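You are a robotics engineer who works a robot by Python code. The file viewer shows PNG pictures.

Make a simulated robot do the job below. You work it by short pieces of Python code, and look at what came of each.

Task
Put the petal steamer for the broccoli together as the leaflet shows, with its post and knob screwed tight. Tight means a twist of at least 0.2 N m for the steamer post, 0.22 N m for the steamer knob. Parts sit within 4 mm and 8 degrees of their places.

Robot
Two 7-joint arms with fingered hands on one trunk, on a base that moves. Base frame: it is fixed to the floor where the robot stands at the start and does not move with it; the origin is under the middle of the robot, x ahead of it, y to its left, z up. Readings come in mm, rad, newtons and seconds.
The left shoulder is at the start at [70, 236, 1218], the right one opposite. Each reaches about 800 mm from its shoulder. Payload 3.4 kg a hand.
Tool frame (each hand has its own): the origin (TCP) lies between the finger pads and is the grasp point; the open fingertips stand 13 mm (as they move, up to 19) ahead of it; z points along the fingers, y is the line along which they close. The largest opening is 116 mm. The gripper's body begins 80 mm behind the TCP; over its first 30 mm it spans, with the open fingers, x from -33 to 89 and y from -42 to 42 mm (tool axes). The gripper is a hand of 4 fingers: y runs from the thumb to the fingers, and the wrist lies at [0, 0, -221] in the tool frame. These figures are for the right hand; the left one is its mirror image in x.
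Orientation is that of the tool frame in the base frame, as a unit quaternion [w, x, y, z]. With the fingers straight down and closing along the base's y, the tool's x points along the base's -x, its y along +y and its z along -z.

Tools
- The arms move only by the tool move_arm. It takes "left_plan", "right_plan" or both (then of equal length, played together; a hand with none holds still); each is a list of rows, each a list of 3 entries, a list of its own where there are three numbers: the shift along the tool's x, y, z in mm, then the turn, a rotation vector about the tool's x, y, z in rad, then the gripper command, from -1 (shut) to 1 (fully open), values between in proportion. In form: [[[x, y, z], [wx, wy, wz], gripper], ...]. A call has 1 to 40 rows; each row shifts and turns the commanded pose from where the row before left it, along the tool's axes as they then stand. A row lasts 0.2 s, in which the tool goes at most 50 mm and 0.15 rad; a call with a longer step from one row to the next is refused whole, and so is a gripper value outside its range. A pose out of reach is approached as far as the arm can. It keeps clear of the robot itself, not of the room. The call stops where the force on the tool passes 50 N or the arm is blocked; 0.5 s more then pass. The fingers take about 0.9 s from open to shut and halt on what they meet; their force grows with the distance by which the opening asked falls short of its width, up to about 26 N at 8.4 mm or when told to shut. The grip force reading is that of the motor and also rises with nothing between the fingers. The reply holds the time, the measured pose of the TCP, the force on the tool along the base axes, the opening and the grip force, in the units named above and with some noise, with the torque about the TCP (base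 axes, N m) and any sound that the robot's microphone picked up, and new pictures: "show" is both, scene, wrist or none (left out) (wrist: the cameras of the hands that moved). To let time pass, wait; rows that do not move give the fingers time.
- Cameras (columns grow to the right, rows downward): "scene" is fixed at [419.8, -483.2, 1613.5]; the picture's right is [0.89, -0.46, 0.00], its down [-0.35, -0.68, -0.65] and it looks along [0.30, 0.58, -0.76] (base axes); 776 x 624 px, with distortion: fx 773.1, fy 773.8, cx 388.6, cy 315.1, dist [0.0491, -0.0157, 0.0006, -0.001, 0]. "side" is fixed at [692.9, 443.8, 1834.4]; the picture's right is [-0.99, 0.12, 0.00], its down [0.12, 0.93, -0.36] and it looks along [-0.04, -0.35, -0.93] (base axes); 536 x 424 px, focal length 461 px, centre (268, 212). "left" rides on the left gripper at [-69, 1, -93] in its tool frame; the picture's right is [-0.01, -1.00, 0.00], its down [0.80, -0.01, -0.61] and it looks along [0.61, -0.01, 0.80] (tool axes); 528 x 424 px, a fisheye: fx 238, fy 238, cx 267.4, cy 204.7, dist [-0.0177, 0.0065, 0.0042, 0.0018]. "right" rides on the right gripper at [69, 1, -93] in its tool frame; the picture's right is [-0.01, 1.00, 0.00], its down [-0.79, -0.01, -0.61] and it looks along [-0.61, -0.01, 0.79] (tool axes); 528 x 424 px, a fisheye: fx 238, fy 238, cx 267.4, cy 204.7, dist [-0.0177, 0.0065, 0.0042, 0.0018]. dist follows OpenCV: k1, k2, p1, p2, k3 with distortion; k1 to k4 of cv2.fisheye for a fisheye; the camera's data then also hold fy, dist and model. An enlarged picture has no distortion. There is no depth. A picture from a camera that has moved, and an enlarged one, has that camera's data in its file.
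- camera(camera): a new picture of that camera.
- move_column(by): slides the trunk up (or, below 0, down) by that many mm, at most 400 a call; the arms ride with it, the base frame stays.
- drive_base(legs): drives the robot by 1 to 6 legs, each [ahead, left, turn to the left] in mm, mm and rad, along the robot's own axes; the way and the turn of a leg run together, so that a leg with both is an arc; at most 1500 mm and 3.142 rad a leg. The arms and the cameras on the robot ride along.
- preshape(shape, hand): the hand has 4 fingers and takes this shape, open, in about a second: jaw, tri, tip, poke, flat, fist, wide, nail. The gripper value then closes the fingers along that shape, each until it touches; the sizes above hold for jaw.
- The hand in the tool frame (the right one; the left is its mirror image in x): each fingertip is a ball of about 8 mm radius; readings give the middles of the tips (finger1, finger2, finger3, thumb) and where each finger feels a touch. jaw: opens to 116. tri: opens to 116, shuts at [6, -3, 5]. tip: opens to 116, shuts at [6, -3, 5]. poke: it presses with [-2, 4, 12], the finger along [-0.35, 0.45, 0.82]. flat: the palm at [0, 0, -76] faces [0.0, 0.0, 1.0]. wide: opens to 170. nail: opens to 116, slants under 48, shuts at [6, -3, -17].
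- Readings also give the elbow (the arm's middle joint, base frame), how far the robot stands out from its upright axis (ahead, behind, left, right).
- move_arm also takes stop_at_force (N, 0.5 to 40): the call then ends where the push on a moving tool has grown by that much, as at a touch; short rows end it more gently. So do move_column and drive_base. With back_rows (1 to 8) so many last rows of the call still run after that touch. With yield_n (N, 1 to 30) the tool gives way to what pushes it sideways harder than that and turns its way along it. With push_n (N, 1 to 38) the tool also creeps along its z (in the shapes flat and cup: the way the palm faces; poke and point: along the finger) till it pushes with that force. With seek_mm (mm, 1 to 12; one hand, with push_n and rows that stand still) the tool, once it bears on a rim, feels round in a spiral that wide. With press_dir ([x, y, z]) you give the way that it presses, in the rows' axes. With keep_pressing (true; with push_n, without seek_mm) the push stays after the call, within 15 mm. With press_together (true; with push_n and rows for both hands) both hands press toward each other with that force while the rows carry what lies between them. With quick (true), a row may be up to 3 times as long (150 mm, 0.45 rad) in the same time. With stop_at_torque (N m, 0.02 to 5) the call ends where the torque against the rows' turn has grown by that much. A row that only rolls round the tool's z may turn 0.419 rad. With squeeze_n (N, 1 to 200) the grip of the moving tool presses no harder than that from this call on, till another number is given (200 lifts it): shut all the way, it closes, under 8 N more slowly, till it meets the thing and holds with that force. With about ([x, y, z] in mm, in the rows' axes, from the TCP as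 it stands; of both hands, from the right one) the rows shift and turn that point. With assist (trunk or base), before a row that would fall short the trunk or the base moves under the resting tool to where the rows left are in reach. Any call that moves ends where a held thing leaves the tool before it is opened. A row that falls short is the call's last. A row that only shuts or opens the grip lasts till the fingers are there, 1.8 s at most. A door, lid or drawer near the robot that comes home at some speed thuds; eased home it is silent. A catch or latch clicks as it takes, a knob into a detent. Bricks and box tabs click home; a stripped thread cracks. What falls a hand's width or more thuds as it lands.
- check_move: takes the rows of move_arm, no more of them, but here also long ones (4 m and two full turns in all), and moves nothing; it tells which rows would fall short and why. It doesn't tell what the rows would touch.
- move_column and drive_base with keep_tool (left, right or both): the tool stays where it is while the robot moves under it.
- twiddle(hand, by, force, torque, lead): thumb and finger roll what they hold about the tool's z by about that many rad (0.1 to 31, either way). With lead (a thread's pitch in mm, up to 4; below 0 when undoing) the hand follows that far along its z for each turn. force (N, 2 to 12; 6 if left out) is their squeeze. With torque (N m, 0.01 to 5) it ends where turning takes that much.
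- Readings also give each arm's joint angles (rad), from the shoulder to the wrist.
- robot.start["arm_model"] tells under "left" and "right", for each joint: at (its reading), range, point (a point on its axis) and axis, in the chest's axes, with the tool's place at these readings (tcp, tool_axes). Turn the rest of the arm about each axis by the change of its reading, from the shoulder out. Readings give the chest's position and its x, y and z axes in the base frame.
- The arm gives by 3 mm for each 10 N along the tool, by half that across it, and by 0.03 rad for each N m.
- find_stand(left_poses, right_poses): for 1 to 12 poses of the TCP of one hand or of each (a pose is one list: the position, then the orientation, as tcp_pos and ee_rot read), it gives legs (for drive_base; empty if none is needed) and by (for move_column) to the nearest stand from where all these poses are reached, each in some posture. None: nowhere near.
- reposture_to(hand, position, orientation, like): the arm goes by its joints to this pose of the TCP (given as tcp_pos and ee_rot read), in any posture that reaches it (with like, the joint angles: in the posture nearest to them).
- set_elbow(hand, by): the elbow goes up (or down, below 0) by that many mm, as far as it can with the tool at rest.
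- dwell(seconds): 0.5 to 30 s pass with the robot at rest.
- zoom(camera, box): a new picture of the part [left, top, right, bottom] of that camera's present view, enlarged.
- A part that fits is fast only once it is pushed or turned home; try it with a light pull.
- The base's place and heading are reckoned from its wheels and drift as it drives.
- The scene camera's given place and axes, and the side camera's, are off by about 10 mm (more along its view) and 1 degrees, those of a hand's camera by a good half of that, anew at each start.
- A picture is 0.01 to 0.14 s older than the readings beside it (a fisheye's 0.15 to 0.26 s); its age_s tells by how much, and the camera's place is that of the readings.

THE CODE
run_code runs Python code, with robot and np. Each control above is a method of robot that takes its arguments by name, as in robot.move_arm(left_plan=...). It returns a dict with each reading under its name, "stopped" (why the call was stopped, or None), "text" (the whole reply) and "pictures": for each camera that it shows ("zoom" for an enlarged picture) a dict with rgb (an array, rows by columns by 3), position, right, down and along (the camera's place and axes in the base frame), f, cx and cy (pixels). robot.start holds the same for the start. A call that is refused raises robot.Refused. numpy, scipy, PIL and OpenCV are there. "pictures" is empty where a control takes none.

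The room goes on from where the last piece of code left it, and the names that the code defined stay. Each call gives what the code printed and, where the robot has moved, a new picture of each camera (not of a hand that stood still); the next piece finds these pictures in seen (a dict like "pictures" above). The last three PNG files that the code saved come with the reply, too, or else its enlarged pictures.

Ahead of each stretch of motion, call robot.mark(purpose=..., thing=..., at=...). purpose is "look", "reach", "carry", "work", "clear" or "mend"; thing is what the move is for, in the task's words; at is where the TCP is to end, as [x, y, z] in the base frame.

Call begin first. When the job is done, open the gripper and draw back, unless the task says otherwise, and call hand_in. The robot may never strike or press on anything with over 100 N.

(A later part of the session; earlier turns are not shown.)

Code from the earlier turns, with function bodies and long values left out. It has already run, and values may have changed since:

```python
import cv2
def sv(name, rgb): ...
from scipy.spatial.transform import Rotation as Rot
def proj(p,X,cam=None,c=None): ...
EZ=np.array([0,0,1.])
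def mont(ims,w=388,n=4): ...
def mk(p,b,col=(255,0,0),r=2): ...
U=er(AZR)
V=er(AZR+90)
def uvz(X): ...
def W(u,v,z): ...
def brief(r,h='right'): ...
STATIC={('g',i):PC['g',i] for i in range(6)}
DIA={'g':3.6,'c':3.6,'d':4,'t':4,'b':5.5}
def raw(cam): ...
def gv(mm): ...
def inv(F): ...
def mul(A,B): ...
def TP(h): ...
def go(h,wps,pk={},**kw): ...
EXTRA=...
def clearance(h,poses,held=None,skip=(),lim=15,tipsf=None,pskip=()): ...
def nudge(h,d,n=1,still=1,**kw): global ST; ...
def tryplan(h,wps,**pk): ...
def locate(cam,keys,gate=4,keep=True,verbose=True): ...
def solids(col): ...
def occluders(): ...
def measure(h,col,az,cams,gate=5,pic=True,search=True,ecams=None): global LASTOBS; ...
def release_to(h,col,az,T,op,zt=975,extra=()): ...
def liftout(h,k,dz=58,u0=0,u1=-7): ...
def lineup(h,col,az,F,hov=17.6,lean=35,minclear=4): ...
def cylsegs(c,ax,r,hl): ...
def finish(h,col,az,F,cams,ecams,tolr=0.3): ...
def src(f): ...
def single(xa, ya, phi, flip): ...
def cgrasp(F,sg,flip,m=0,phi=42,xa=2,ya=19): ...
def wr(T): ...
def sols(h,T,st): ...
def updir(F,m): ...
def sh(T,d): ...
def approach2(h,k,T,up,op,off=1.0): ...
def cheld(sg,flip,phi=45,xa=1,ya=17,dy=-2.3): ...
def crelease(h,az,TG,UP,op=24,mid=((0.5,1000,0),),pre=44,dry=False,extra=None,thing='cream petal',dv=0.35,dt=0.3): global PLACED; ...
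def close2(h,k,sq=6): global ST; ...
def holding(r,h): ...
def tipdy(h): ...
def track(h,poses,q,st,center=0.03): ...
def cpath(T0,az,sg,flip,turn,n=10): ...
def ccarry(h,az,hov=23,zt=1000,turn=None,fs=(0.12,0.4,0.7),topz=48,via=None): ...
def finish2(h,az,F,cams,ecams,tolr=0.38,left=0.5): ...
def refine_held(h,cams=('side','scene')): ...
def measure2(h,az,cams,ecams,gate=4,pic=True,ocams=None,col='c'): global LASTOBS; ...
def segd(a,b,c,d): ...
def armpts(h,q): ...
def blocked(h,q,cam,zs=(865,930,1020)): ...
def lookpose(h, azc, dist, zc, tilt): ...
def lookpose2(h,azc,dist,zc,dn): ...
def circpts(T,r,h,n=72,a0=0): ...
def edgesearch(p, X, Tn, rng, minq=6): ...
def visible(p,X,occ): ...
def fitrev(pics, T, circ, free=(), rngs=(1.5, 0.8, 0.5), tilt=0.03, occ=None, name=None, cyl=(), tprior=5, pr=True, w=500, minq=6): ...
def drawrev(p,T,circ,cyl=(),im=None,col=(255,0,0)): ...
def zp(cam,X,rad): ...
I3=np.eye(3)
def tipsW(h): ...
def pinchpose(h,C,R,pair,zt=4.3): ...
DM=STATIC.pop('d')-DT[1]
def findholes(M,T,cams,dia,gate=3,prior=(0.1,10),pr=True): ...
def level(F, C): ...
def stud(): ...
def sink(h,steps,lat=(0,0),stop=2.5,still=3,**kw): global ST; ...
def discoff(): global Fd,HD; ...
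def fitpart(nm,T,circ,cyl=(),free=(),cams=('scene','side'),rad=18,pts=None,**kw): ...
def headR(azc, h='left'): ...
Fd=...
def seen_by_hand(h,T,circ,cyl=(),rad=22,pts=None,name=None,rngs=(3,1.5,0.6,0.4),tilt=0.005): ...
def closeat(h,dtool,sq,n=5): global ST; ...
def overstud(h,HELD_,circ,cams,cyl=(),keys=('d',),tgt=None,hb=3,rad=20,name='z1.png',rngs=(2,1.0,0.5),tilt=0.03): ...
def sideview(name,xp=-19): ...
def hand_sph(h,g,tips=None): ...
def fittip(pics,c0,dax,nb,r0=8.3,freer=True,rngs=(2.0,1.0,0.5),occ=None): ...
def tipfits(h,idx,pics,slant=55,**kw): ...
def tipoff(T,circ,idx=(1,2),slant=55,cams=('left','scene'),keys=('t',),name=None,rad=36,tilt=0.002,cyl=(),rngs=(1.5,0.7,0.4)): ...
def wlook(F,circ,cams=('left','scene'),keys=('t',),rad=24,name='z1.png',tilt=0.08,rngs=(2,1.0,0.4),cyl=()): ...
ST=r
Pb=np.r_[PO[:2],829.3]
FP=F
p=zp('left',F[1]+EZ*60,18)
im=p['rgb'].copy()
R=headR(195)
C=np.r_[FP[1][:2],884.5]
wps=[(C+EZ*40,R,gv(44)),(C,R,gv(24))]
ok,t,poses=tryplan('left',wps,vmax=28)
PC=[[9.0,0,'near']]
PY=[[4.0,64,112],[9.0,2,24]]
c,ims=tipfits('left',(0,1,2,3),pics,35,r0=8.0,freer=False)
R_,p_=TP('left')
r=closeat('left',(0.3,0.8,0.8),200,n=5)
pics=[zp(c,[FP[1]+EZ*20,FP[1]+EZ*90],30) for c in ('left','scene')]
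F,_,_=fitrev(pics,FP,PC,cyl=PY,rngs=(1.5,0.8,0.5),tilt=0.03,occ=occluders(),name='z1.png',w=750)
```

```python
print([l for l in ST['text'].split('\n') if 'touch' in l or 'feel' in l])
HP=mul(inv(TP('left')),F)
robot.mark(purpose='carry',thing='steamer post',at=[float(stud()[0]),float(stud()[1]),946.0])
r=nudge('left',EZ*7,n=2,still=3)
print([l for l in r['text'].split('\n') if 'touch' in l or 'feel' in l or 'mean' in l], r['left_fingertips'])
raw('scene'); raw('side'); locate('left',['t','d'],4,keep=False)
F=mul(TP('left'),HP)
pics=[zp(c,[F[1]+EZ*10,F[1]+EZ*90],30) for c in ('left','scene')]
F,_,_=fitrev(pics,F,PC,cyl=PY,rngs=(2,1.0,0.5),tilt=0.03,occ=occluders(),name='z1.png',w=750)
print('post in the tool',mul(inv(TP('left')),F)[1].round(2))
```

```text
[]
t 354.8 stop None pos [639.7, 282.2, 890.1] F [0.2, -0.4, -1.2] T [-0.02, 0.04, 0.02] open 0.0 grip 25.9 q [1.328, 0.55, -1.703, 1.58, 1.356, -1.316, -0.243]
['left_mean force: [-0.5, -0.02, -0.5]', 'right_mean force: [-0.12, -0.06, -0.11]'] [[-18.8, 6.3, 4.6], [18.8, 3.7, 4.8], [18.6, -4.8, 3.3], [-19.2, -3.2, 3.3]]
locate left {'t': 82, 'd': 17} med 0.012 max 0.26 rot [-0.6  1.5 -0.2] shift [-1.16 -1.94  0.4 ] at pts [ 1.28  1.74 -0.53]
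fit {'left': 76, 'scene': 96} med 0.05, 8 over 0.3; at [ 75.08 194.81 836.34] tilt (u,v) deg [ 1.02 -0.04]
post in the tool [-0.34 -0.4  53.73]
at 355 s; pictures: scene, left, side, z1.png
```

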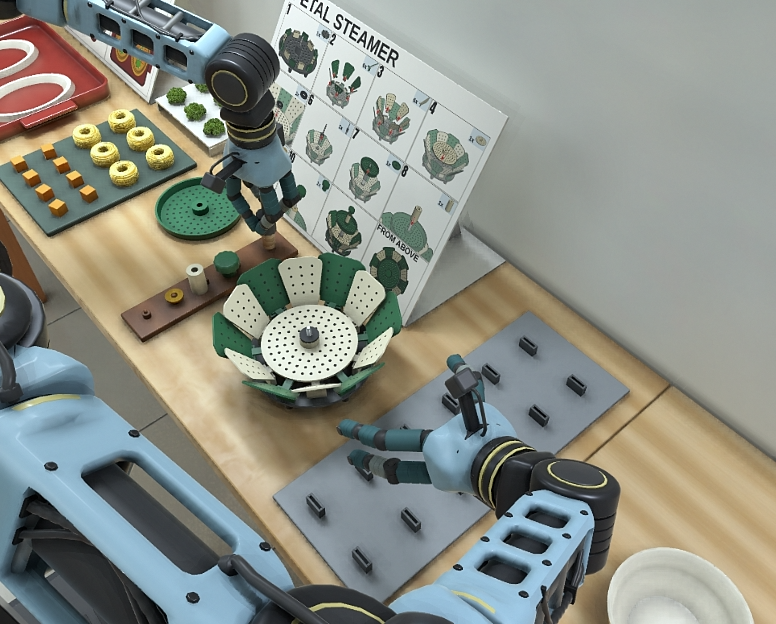

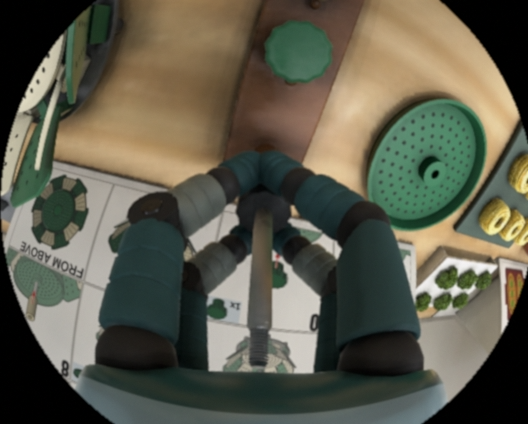

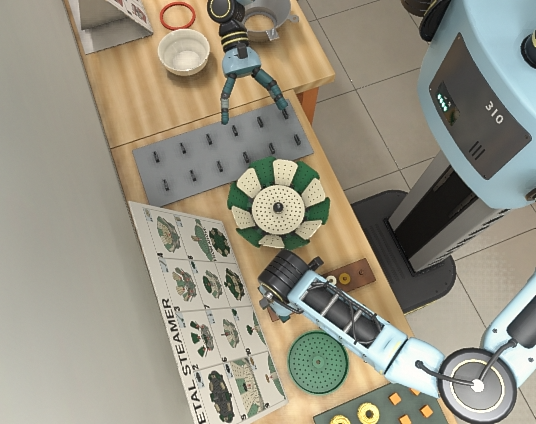

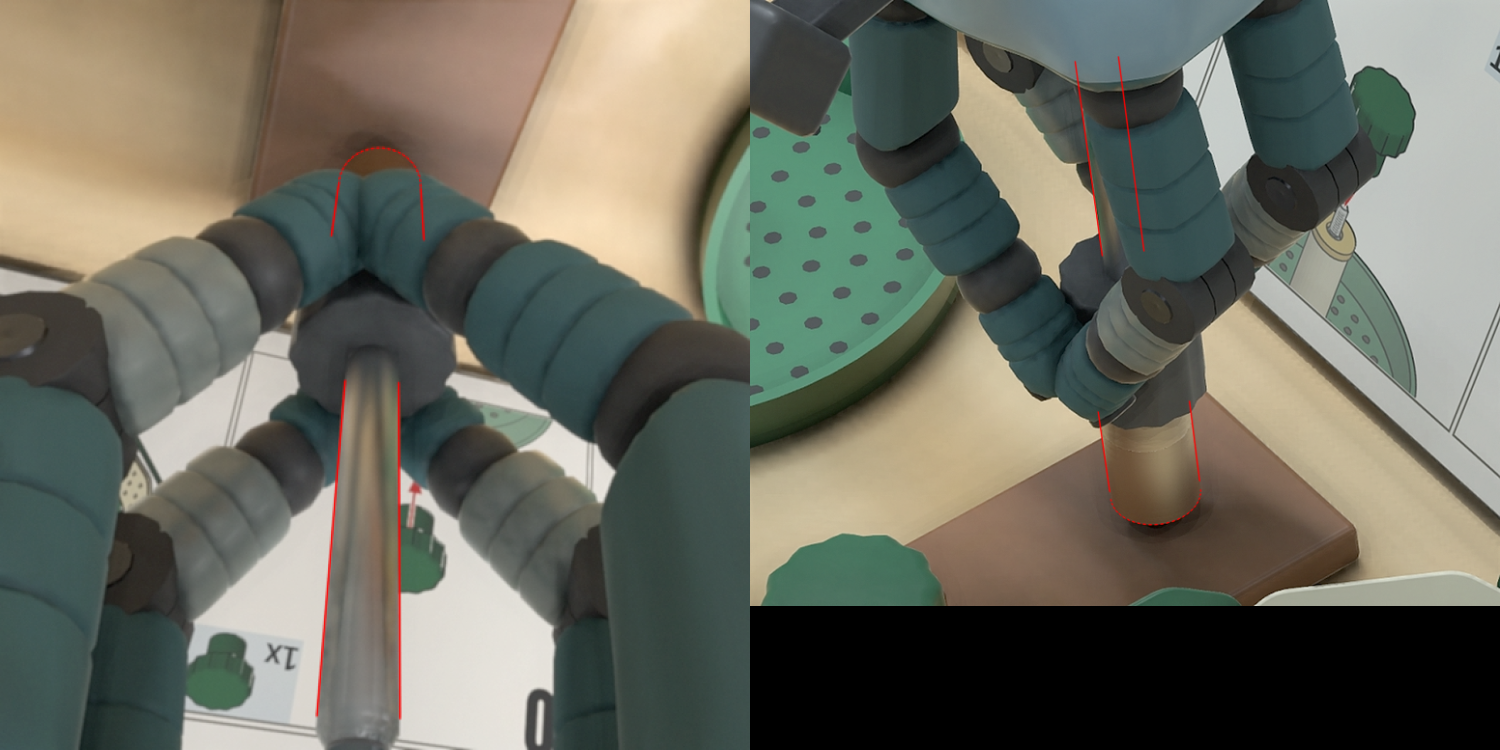

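```python
HP=mul(inv(TP('left')),F)
for k in ('post',): EXTRA.pop(k,None)
R0,p0=TP('left'); R=headR(335); S=stud()
Cend=S+EZ*5-R@HP[1]
wps=[(p0+EZ*30,R0,-1,1.5),(p0+EZ*88-V*12,headR(215),-1),(W(35,95,988),headR(262),-1),(Cend+EZ*28,headR(315),-1),(Cend,R,-1)]
ok,t,poses=tryplan('left',wps); print(ok,t,len(poses)); clearance('left',poses,lim=30)
for p,R_,g in poses: print(uvz(R_@HP[1]+p).round(0),end=' ')
r=go('left',wps,still=4)
PC=[[9.0,0,'near']]; PY=[[9.0,2,24]]
F,d=overstud('left',HP,PC,('scene','right'),cyl=PY+[[4.0,64,112]],hb=0,rad=26,tilt=0.02)
```

```text
True every row is in reach 22
left clearances {}
[ 75. 195. 851.] [ 75. 193. 871.] [ 75. 189. 892.] [ 75. 184. 912.] [ 72. 176. 923.] [ 66. 163. 927.] [ 60. 149. 928.] [ 53. 136. 930.] [ 47. 122. 931.] [ 41. 108. 933.] [ 35.  95. 934.] [ 30.  82. 933.] [ 25.  68. 932.] [ 21.  55. 931.] [ 16.  42. 929.] [ 12.  29. 928.] [  7.  16. 927.] [  3.   4. 925.] [  1.  -1. 918.] [  1.  -1. 908.] [  1.  -1. 901.] [  1.  -1. 897.] t 360.1 stop None pos [611.2, 75.2, 952.5] F [0.7, -1.0, -0.3] T [-0.02, -0.02, 0.01] open 0.0 grip 25.9 q [1.36, 0.033, -1.604, 1.491, 1.361, -1.51, 2.594]
fit {'scene': 85, 'right': 93} med 0.03, 4 over 0.3; at [  0.36  -1.89 898.33] tilt (u,v) deg [0.38 1.19]
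bottom from the tip (u,v,z) [-0.78 -0.7   6.11] in the tool [ 0.86 -1.51 54.07]
at 360 s; pictures: scene, left, side, z1.png
```

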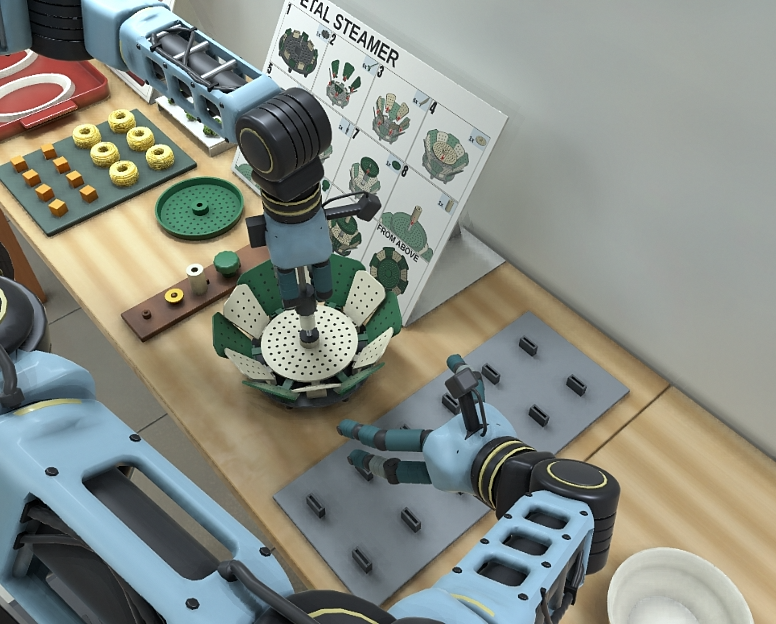

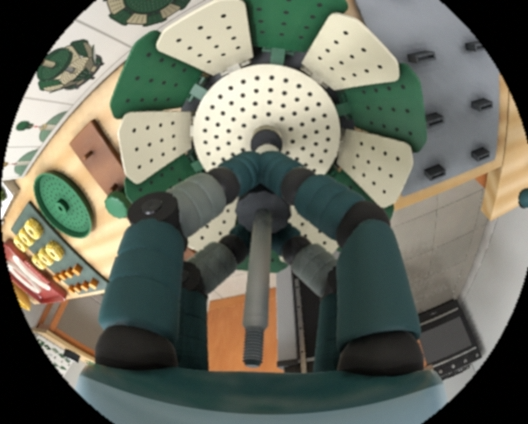

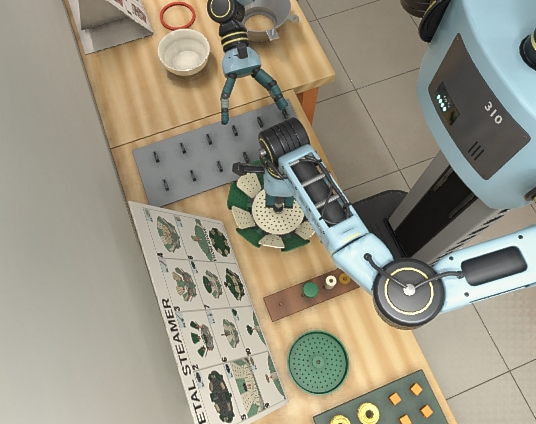

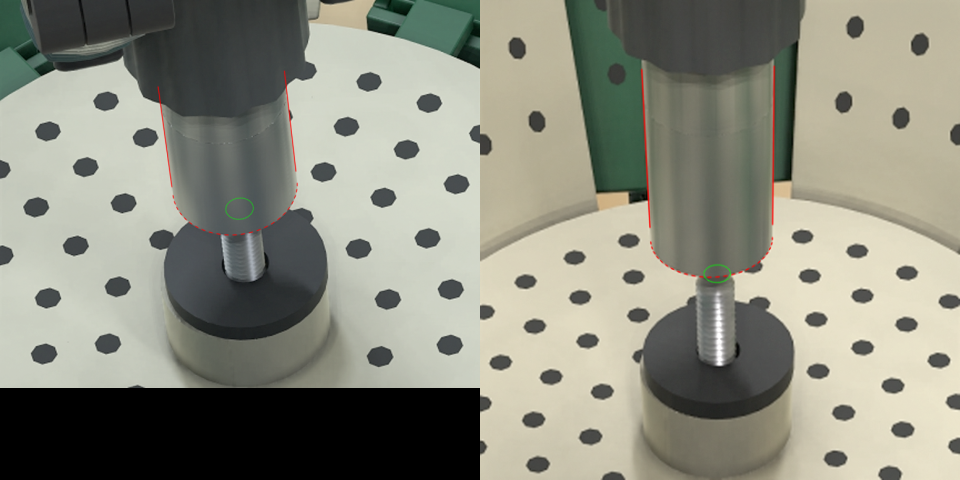

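```python
def postfit(F,cams=('scene','right','left'),name='z1.png',rngs=(1.5,0.8,0.5),tilt=0.03,bottom=True):
    raw('scene'); raw('side')
    for c in cams:
        if c in ('left','right'):
            try: locate(c,['d'],4,keep=False,verbose=False)
            except Exception: print('no fix',c)
    pics=[]
    for c in cams:
        for pts,rad in (([F[1]+EZ*5,F[1]+EZ*20],16),([F[1]+F[0][:,2]*70,F[1]+F[0][:,2]*110],14)):
            try:
                p=zp(c,pts,rad)
                if p is not None: pics.append(p)
            except Exception as e: pass
    circ=[[9.0,0,'near']] if bottom else []; cyl=[[9.0,2,24],[4.0,66,110]]
    F,_,_=fitrev(pics,F,circ,cyl=cyl,rngs=rngs,tilt=tilt,occ=occluders())
    if name: sv(name,mont([drawrev(p,F,circ,cyl) for p in pics],380,4))
    d=F[1]-stud(); H=mul(inv(TP('left')),F)
    print('bottom from the stud tip',np.array([d@U,d@V,d[2]]).round(2),'in the tool',H[1].round(2),'axis in the tool',H[0][:,2].round(3),'tool z',np.degrees([TP('left')[0][:,2]@U,TP('left')[0][:,2]@V]).round(2))
    return F,d
F,d=postfit(F)
```

```text
fit {'scene': 126, 'right': 101, 'left': 82} med 0.04, 14 over 0.3; at [  0.35  -1.81 898.18] tilt (u,v) deg [0.59 1.76]
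bottom from the stud tip [-0.78 -0.63  5.97] in the tool [ 0.26 -1.75 53.8 ] axis in the tool [ 0.003  0.028 -1.   ] tool z [-0.07 -0.24]
at 360 s; pictures: z1.png
```

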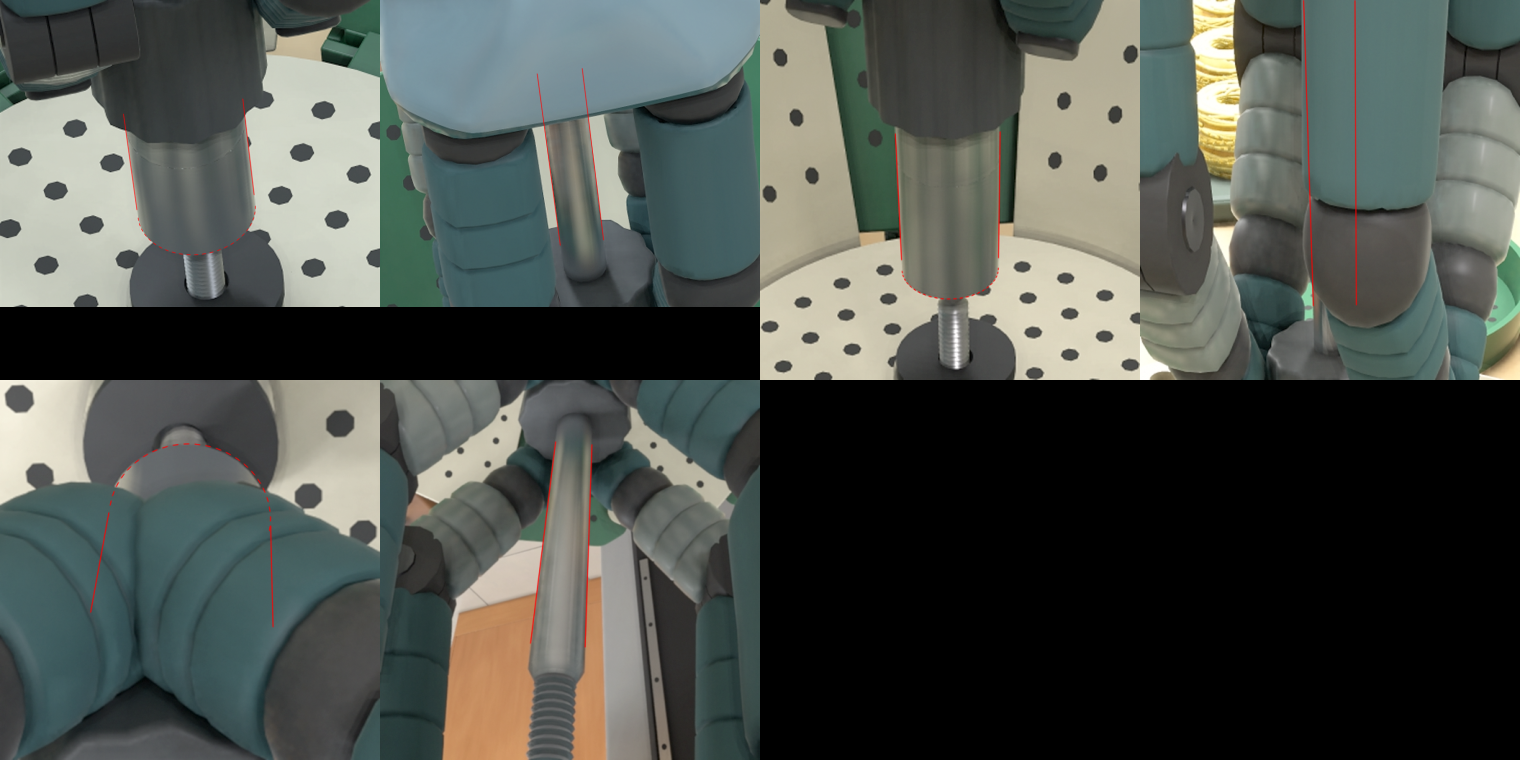

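```python
HP=mul(inv(TP('left')),F)
r=nudge('left',-np.r_[d[:2],0]*0.7-EZ*4.2,n=1,still=4)
F,d=postfit(mul(TP('left'),HP))
```

```text
t 361.2 stop None pos [610.6, 74.5, 949.5] F [-0.3, 0.2, -1.2] T [-0.01, 0.01, 0.02] open 0.0 grip 25.9 q [1.354, 0.033, -1.609, 1.487, 1.356, -1.504, 2.592]
fit {'scene': 125, 'right': 106, 'left': 82} med 0.04, 22 over 0.3; at [  0.21  -1.71 894.74] tilt (u,v) deg [0.57 1.74]
bottom from the stud tip [-0.92 -0.53  2.53] in the tool [ 0.27 -1.7  53.82] axis in the tool [ 0.003  0.027 -1.   ] tool z [-0.07 -0.24]
at 361 s; pictures: scene, left, side, z1.png
```

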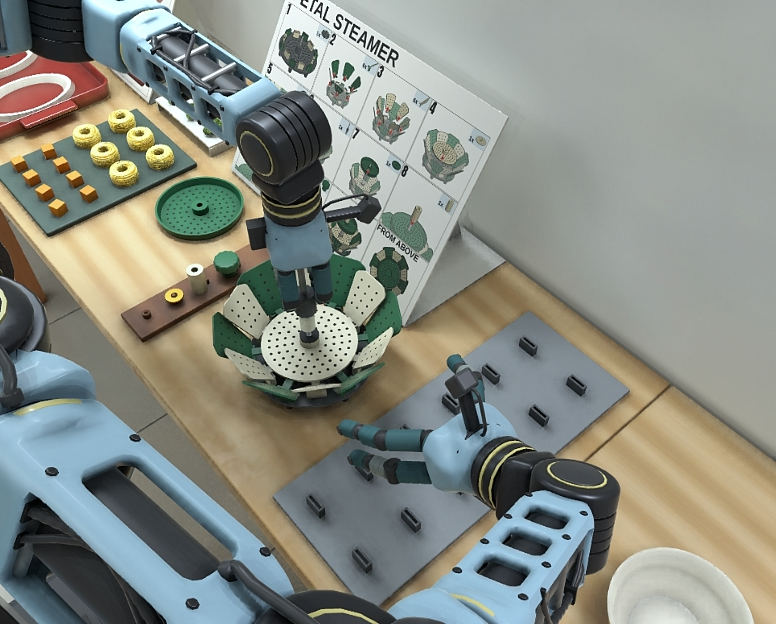

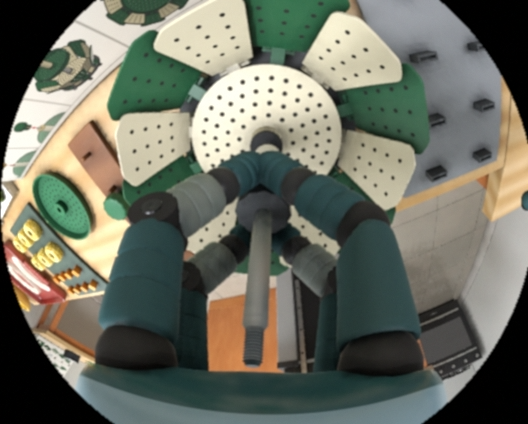

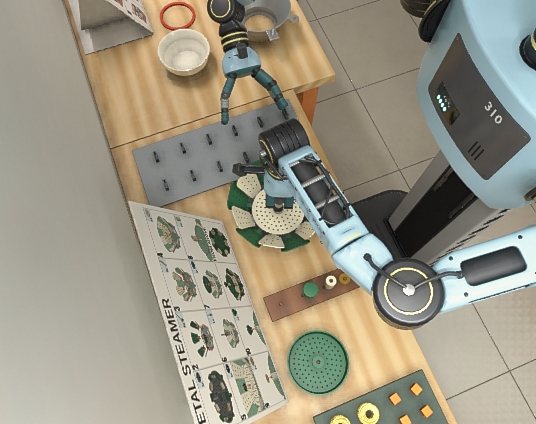

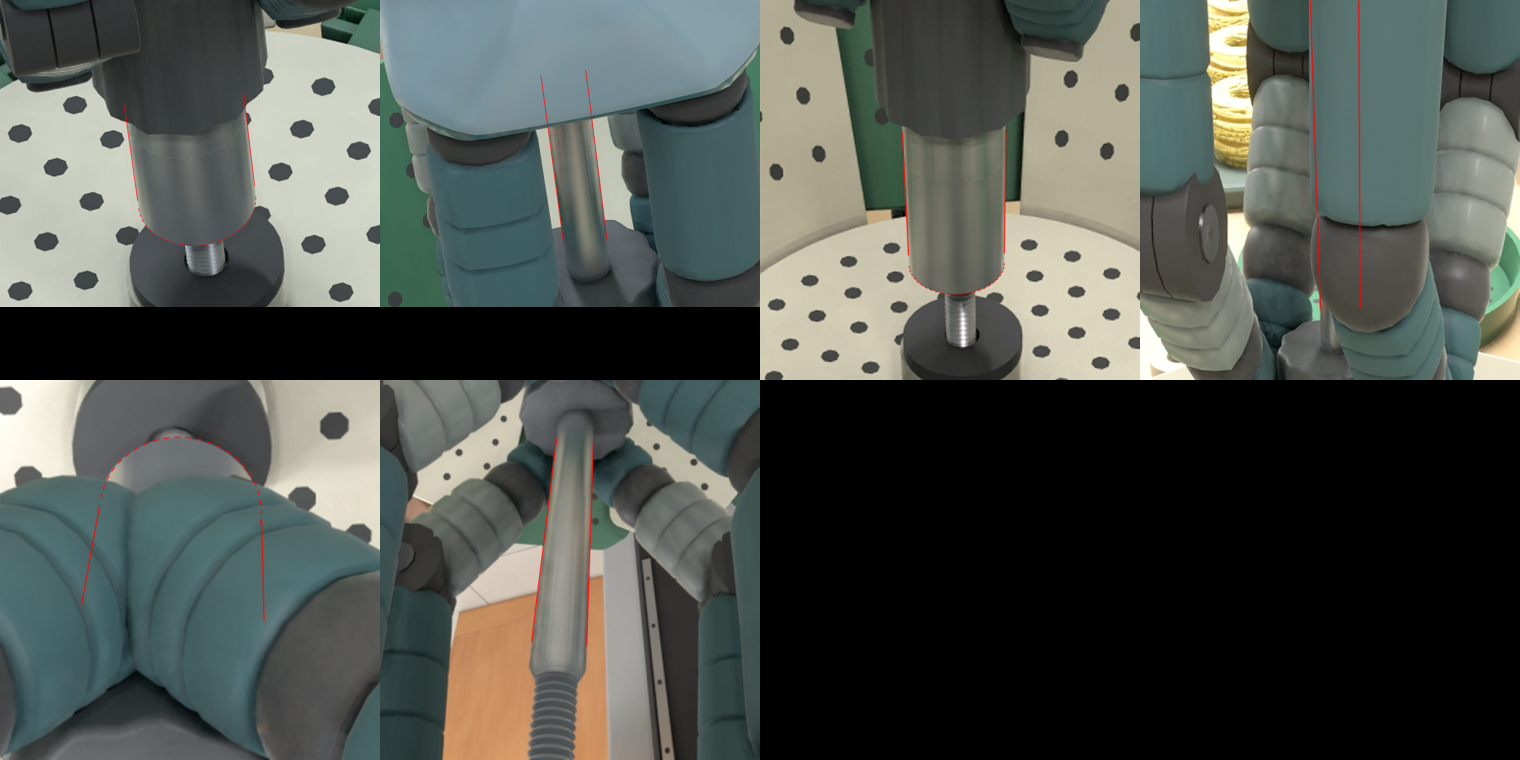

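```python
lat=U*0.8+V*0.35
r=sink('left',[1.2,1.2,1.2,1.2,1.2,1.2,1.2],lat=lat[:2],stop=2.0)
F,d=postfit(mul(TP('left'),HP))
```

```text
t 363.4 stop None pos [613.0, 77.0, 940.9] F [0.3, -0.4, 0.2] T [-0.02, -0.01, -0.02] open 0.0 grip 25.9 q [1.34, 0.031, -1.618, 1.47, 1.344, -1.491, 2.578]
mean force [-0.41, -0.1, -0.4] None
fit {'scene': 125, 'right': 93, 'left': 80} med 0.04, 7 over 0.3; at [  1.14  -1.79 886.19] tilt (u,v) deg [2.25 2.65]
bottom from the stud tip [ 0.   -0.61 -6.02] in the tool [ 1.17 -3.08 53.76] axis in the tool [-0.016  0.054 -0.998] tool z [-0.07 -0.24]
at 363 s; pictures: scene, left, side, z1.png
```

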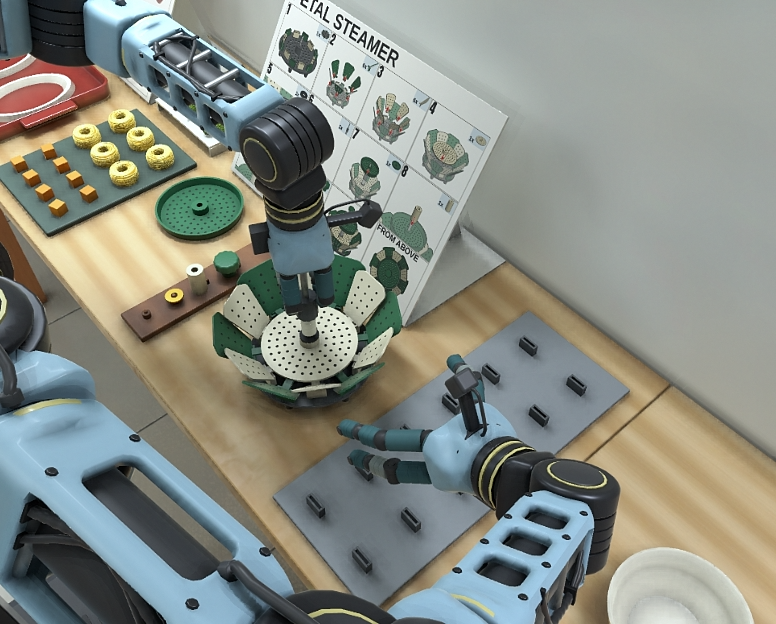

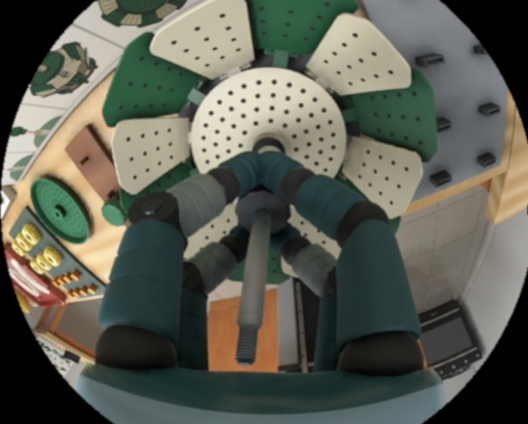

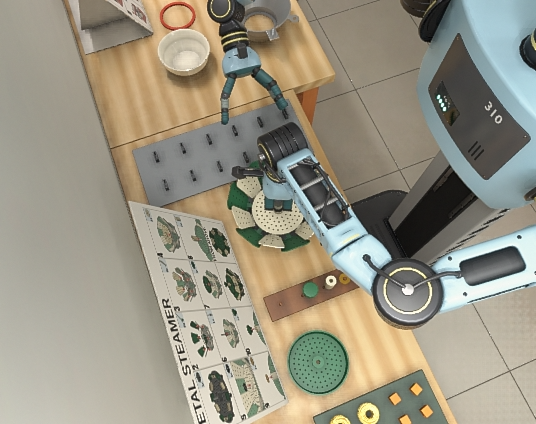

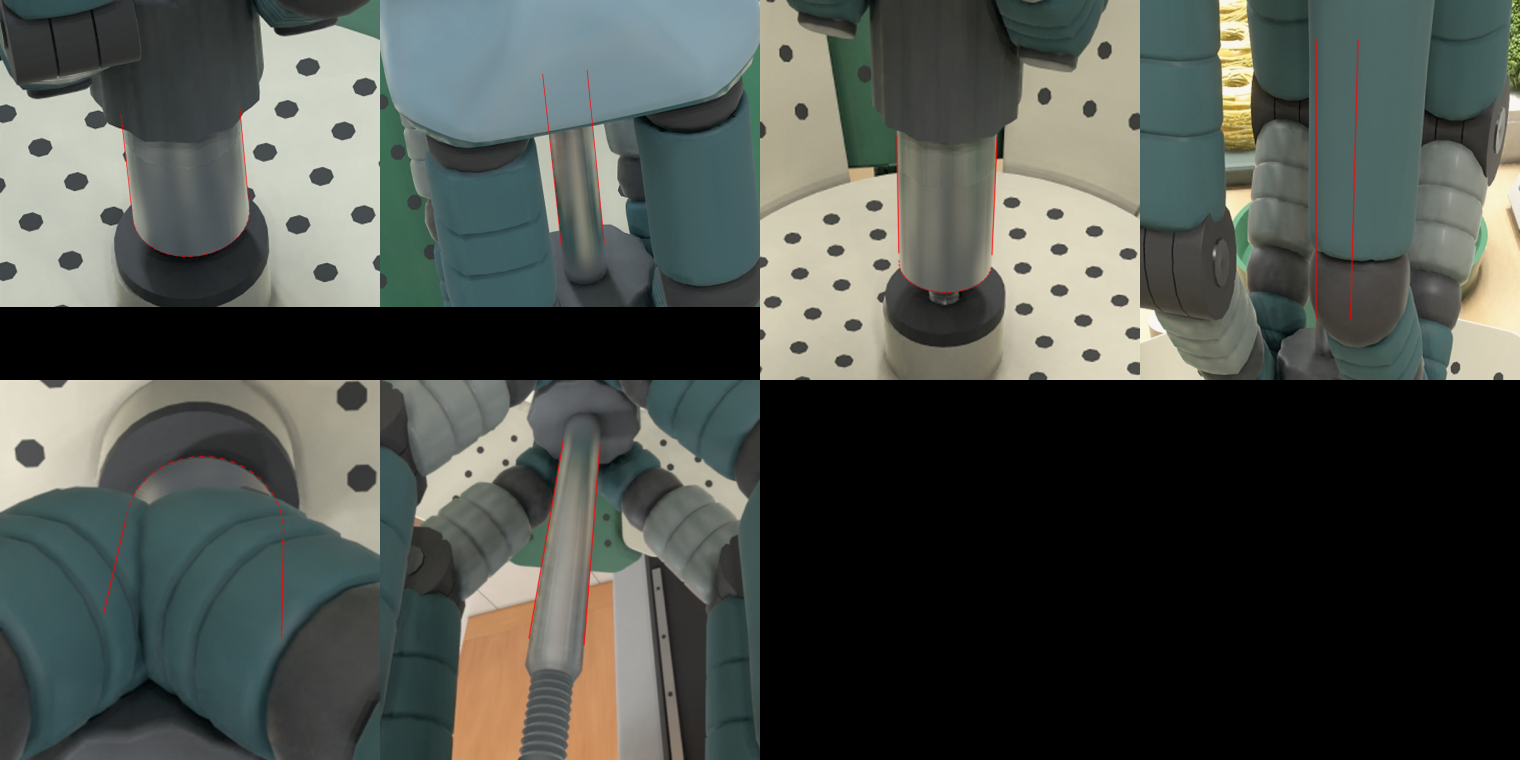

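```python
HP=mul(inv(TP('left')),F)
def axoff(tgt=None):
    R,p=TP('left'); d=p+R[:,2]*5-(stud() if tgt is None else tgt); return np.array([d@U,d@V]).round(2)
print(axoff())
lat=-(U*1.3+V*1.2)
r=sink('left',[0.3,1,1,1,1,1,1],lat=lat[:2],stop=2.0)
print(axoff())
F,d=postfit(mul(TP('left'),HP),rngs=(3,1.5,0.6),tilt=0.06)
```

```text
[2.44 1.88]
t 364.8 stop stopped in row 4 (left hand): the force on the tool changed by as much as was asked; the commanded pose now lies on the row's line, as far along as the tool got pos [611.7, 73.6, 938.3] F [0.2, 0.6, -0.6] T [0.0, 0.01, -0.03] open 0.0 grip 25.9 q [1.335, 0.024, -1.621, 1.466, 1.339, -1.487, 2.583]
mean force None None
[ 0.31 -0.68]
fit {'scene': 124, 'right': 103, 'left': 76} med 0.08, 37 over 0.3; at [  0.71  -2.33 883.94] tilt (u,v) deg [0.39 0.61]
bottom from the stud tip [-0.43 -1.15 -8.28] in the tool [ 0.12 -1.16 53.18] axis in the tool [-0.003  0.008 -1.   ] tool z [-0.03 -0.25]
at 365 s; pictures: scene, side, z1.png
```

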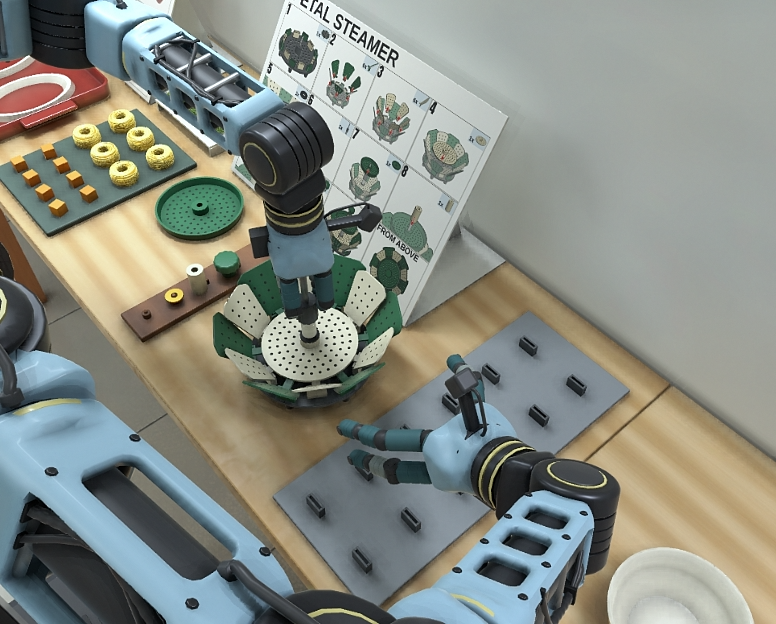

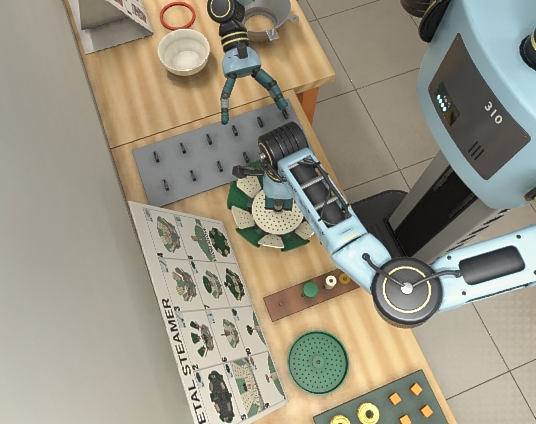

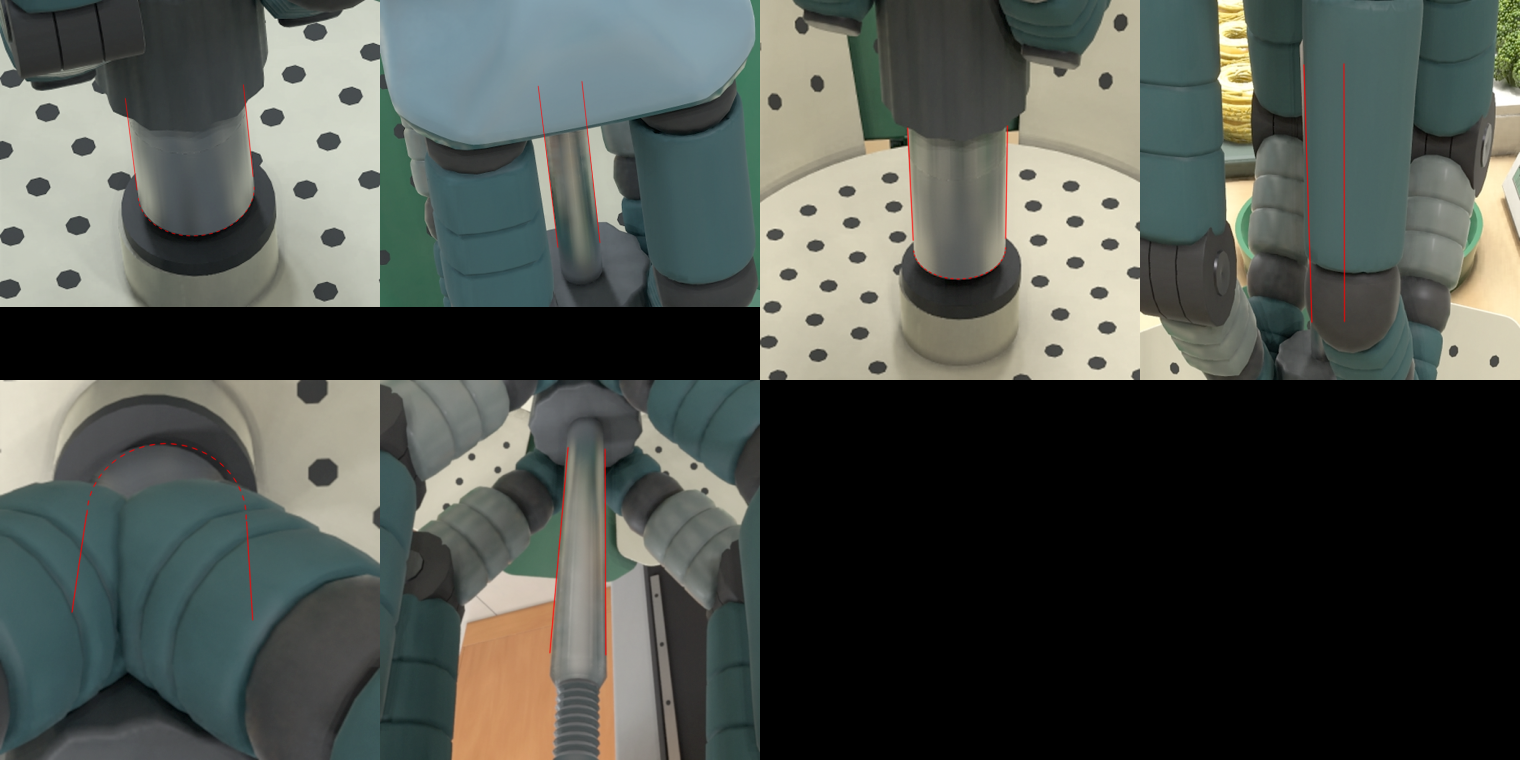

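```python
raw('scene'); raw('side'); 
Fd0=Fd
Fd1=findholes(DM,Fd,['scene','side'],DIA['d'])
print(uvz(Fd0[1]).round(2), np.degrees(Rot.from_matrix(Fd1[0]@Fd0[0].T).as_rotvec()).round(2))
F,d=postfit(F,rngs=(2,1.0,0.5),tilt=0.06)
print(ST['text'][:1500])
```

```text
[('scene', 71), ('side', 45)] med 0.022 max 0.21 at [  1.08  -0.93 876.21] tilt (u,v) deg [-0.02  0.05]
[  0.66  -0.56 876.22] [-0.   -0.01 -0.03]
fit {'scene': 124, 'right': 110, 'left': 75} med 0.09, 42 over 0.3; at [  0.71  -2.34 883.95] tilt (u,v) deg [0.39 0.61]
bottom from the stud tip [-0.43 -1.16 -8.26] in the tool [ 0.12 -1.17 53.17] axis in the tool [-0.003  0.008 -1.   ] tool z [-0.03 -0.25]
t: 364.8
left_tcp_pos: [611.7, 73.6, 938.3]
left_ee_rot: [0.0, 0.104, 0.995, -0.001]
left_contact_force: [0.2, 0.6, -0.6]
left_ft_torque: [0.0, 0.01, -0.03]
left_opening: 0.0
left_grasp_force: 25.9
left_shape: jaw
left_fingertips: [[-18.8, 6.3, 4.6], [18.8, 3.7, 4.8], [18.6, -4.8, 3.3], [-19.2, -3.2, 3.3]]
left_joint angles: [1.335, 0.024, -1.621, 1.466, 1.339, -1.487, 2.583]
left_elbow: [475.6, 348.0, 1193.0]
right_tcp_pos: [639.5, -127.5, 966.5]
right_ee_rot: [-0.398, 0.557, 0.645, 0.339]
right_contact_force: [-0.1, 0.2, 0.1]
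right_ft_torque: [-0.03, -0.01, -0.02]
right_opening: 115.4
right_grasp_force: 0.0
right_shape: jaw
right_fingertips: [[19.2, 66.9, 4.4], [-19.2, 65.9, 4.4], [-19.2, -65.6, 4.9], [18.2, -65.8, 3.9]]
right_joint angles: [1.346, 1.513, -1.937, 1.696, 2.775, -1.077, -0.44]
right_elbow: [425.5, -403.9, 1236.7]
left joints allow a turn about the tool's z of: [5.585, -0.698]
trunk travel left (down, up): [-763.0, 177.0]
robot x, y, heading: [203.2, 60.6, 0.233]
stands out: [492.0, 263.0, 289.0, 571.0]
chest position: [205.9, 59.9, 1257.3]
chest axes: [[0.9719, 0.2354, -0.0024], [-0.2354, 0.9719, 0.0018], [0.0027, -0.0012, 1.0]]
stopped in row 4 (left hand): the force on the tool changed by as much as was asked; the commanded pose now lies on the row's line, as far along as the tool got
at 365 s; pictures: z1.png
```

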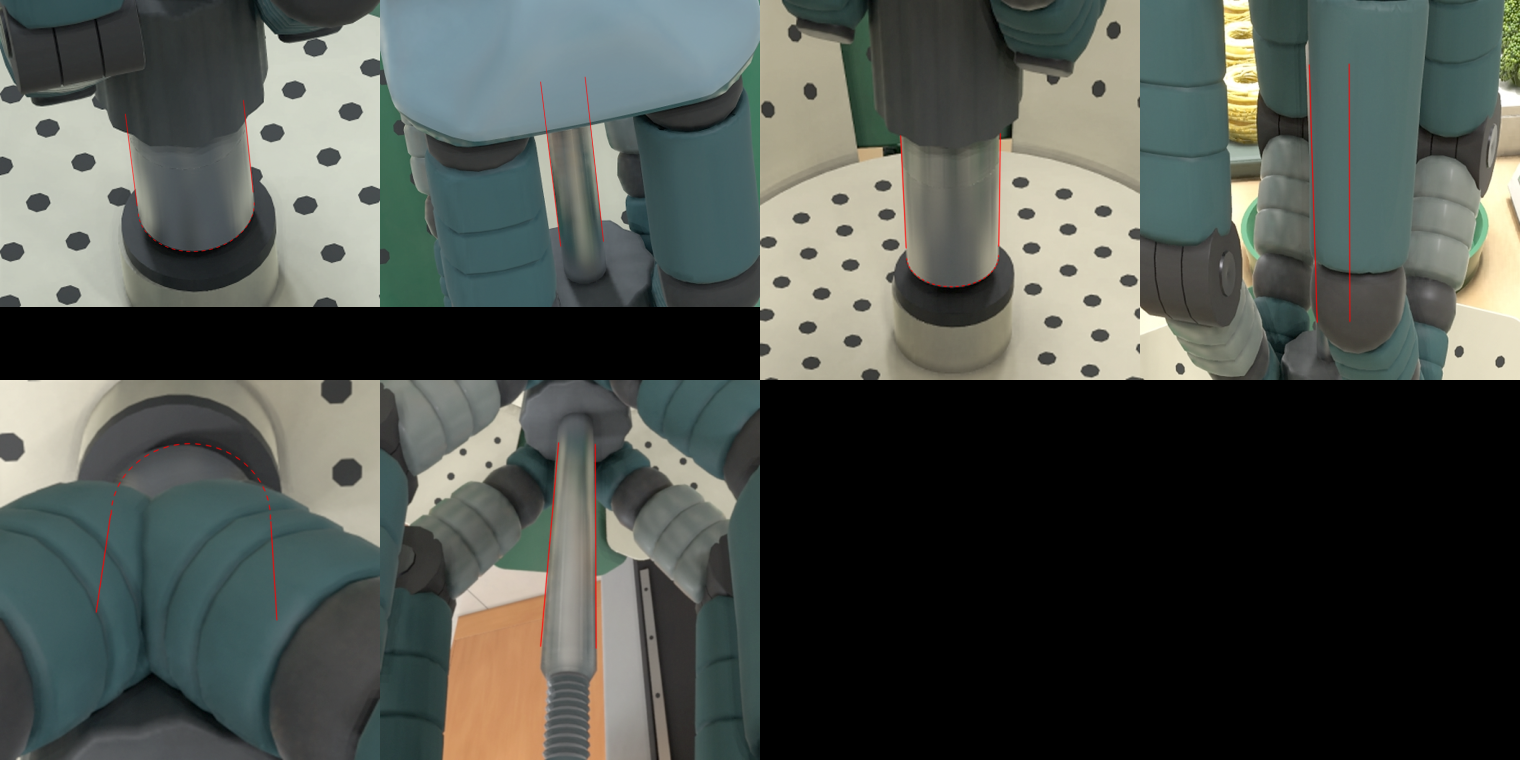

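```python
print(type(STATIC['d']), np.shape(STATIC['d']) if not isinstance(STATIC['d'],tuple) else [np.shape(x) for x in STATIC['d']])
def upddisc(cams=('scene','side')):
    global Fd
    raw('scene'); raw('side'); F0=Fd
    Fd=findholes(DM,Fd,list(cams),DIA['d'],pr=False); STATIC['d']=DM@Fd[0].T+Fd[1]
    print('disc at',uvz(Fd[1]).round(2),'turned since start deg %.2f'%np.degrees(Rot.from_matrix(Fd[0]@Fd0[0].T).as_rotvec())[2],'tilt',np.degrees([Fd[0][:,2]@U,Fd[0][:,2]@V]).round(2))
print(np.abs(STATIC['d']-(DM@Fd0[0].T+Fd0[1])).max())
upddisc()
F,d=postfit(F,rngs=(2,1.0,0.5),tilt=0.06)
```

```text
<class 'numpy.ndarray'> (82, 3)
0.0
disc at [  1.08  -0.93 876.21] turned since start deg -0.03 tilt [-0.02  0.05]
fit {'scene': 125, 'right': 117, 'left': 77} med 0.03, 21 over 0.3; at [  1.25  -1.57 883.01] tilt (u,v) deg [0.01 0.08]
bottom from the stud tip [ 0.11 -0.39 -9.2 ] in the tool [ 0.49 -0.1  54.08] axis in the tool [-0.001 -0.003 -1.   ] tool z [-0.02 -0.25]
at 365 s; pictures: z1.png
```

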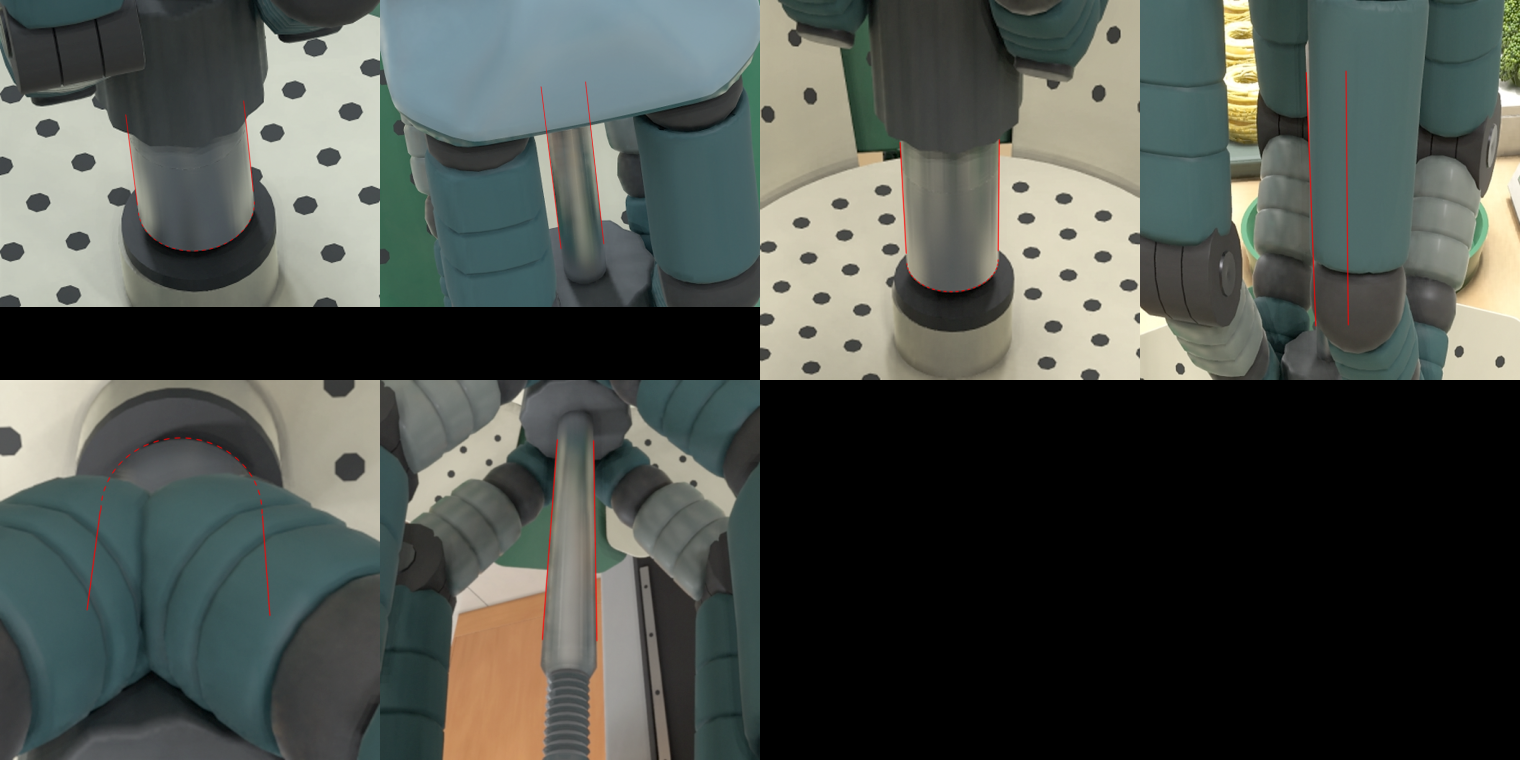

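```python
HP=mul(inv(TP('left')),F)
robot.mark(purpose='work',thing='steamer post',at=[float(x) for x in TP('left')[1]-EZ*4])
def turnrows(a,g,step=0.41,dz=0):
    n=int(np.ceil(abs(a)/step))+1; w=np.ones(n); w[0]=w[-1]=0.5; w=w/w.sum()
    return [[[0,0,float(dz*x)],[0,0,float(a*x)],g] for x in w]
rows=turnrows(5.3,-1)+[[[0,0,0],[0,0,0],-1]]*2
print(robot.check_move(left_plan=rows)['text'][:300])
r=robot.move_arm(left_plan=rows,push_n=2,stop_at_torque=0.12); ST=r; brief(r,'left'); print(r['text'].split('chest axes')[1][70:]); print(r.get('left_mean force'))
raw('left'); upddisc(('scene',)); print(axoff())
F,d=postfit((I3,F[1]-EZ*0.8),rngs=(2,1.0,0.5),tilt=0.03)
```

```text
every row is in reach
left fingertips at the last pose, as now bent (base frame): [[621.0, 92.0, 934.0], [595.0, 64.0, 935.0], [602.0, 58.0, 935.0], [627.0, 86.0, 935.0]]
t 368.2 stop None pos [611.9, 72.8, 937.4] F [-0.3, 0.8, 0.4] T [-0.02, -0.02, 0.02] open 0.0 grip 25.5 q [1.417, 0.012, -1.71, 1.457, 1.429, -1.41, -2.704]
011, 1.0]]
[-0.56, 0.04, 0.76]
disc at [  1.61  -0.76 875.97] turned since start deg -0.50 tilt [-0.    0.01]
[ 0.92 -0.8 ]
fit {'scene': 126, 'right': 95, 'left': 76} med 0.03, 6 over 0.3; at [  1.76  -1.48 882.01] tilt (u,v) deg [0.03 0.07]
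bottom from the stud tip [  0.63  -0.3  -10.2 ] in the tool [ 0.43 -0.03 53.58] axis in the tool [ 0.001 -0.002 -1.   ] tool z [-0.04 -0.18]
at 368 s; pictures: scene, left, side, z1.png
```

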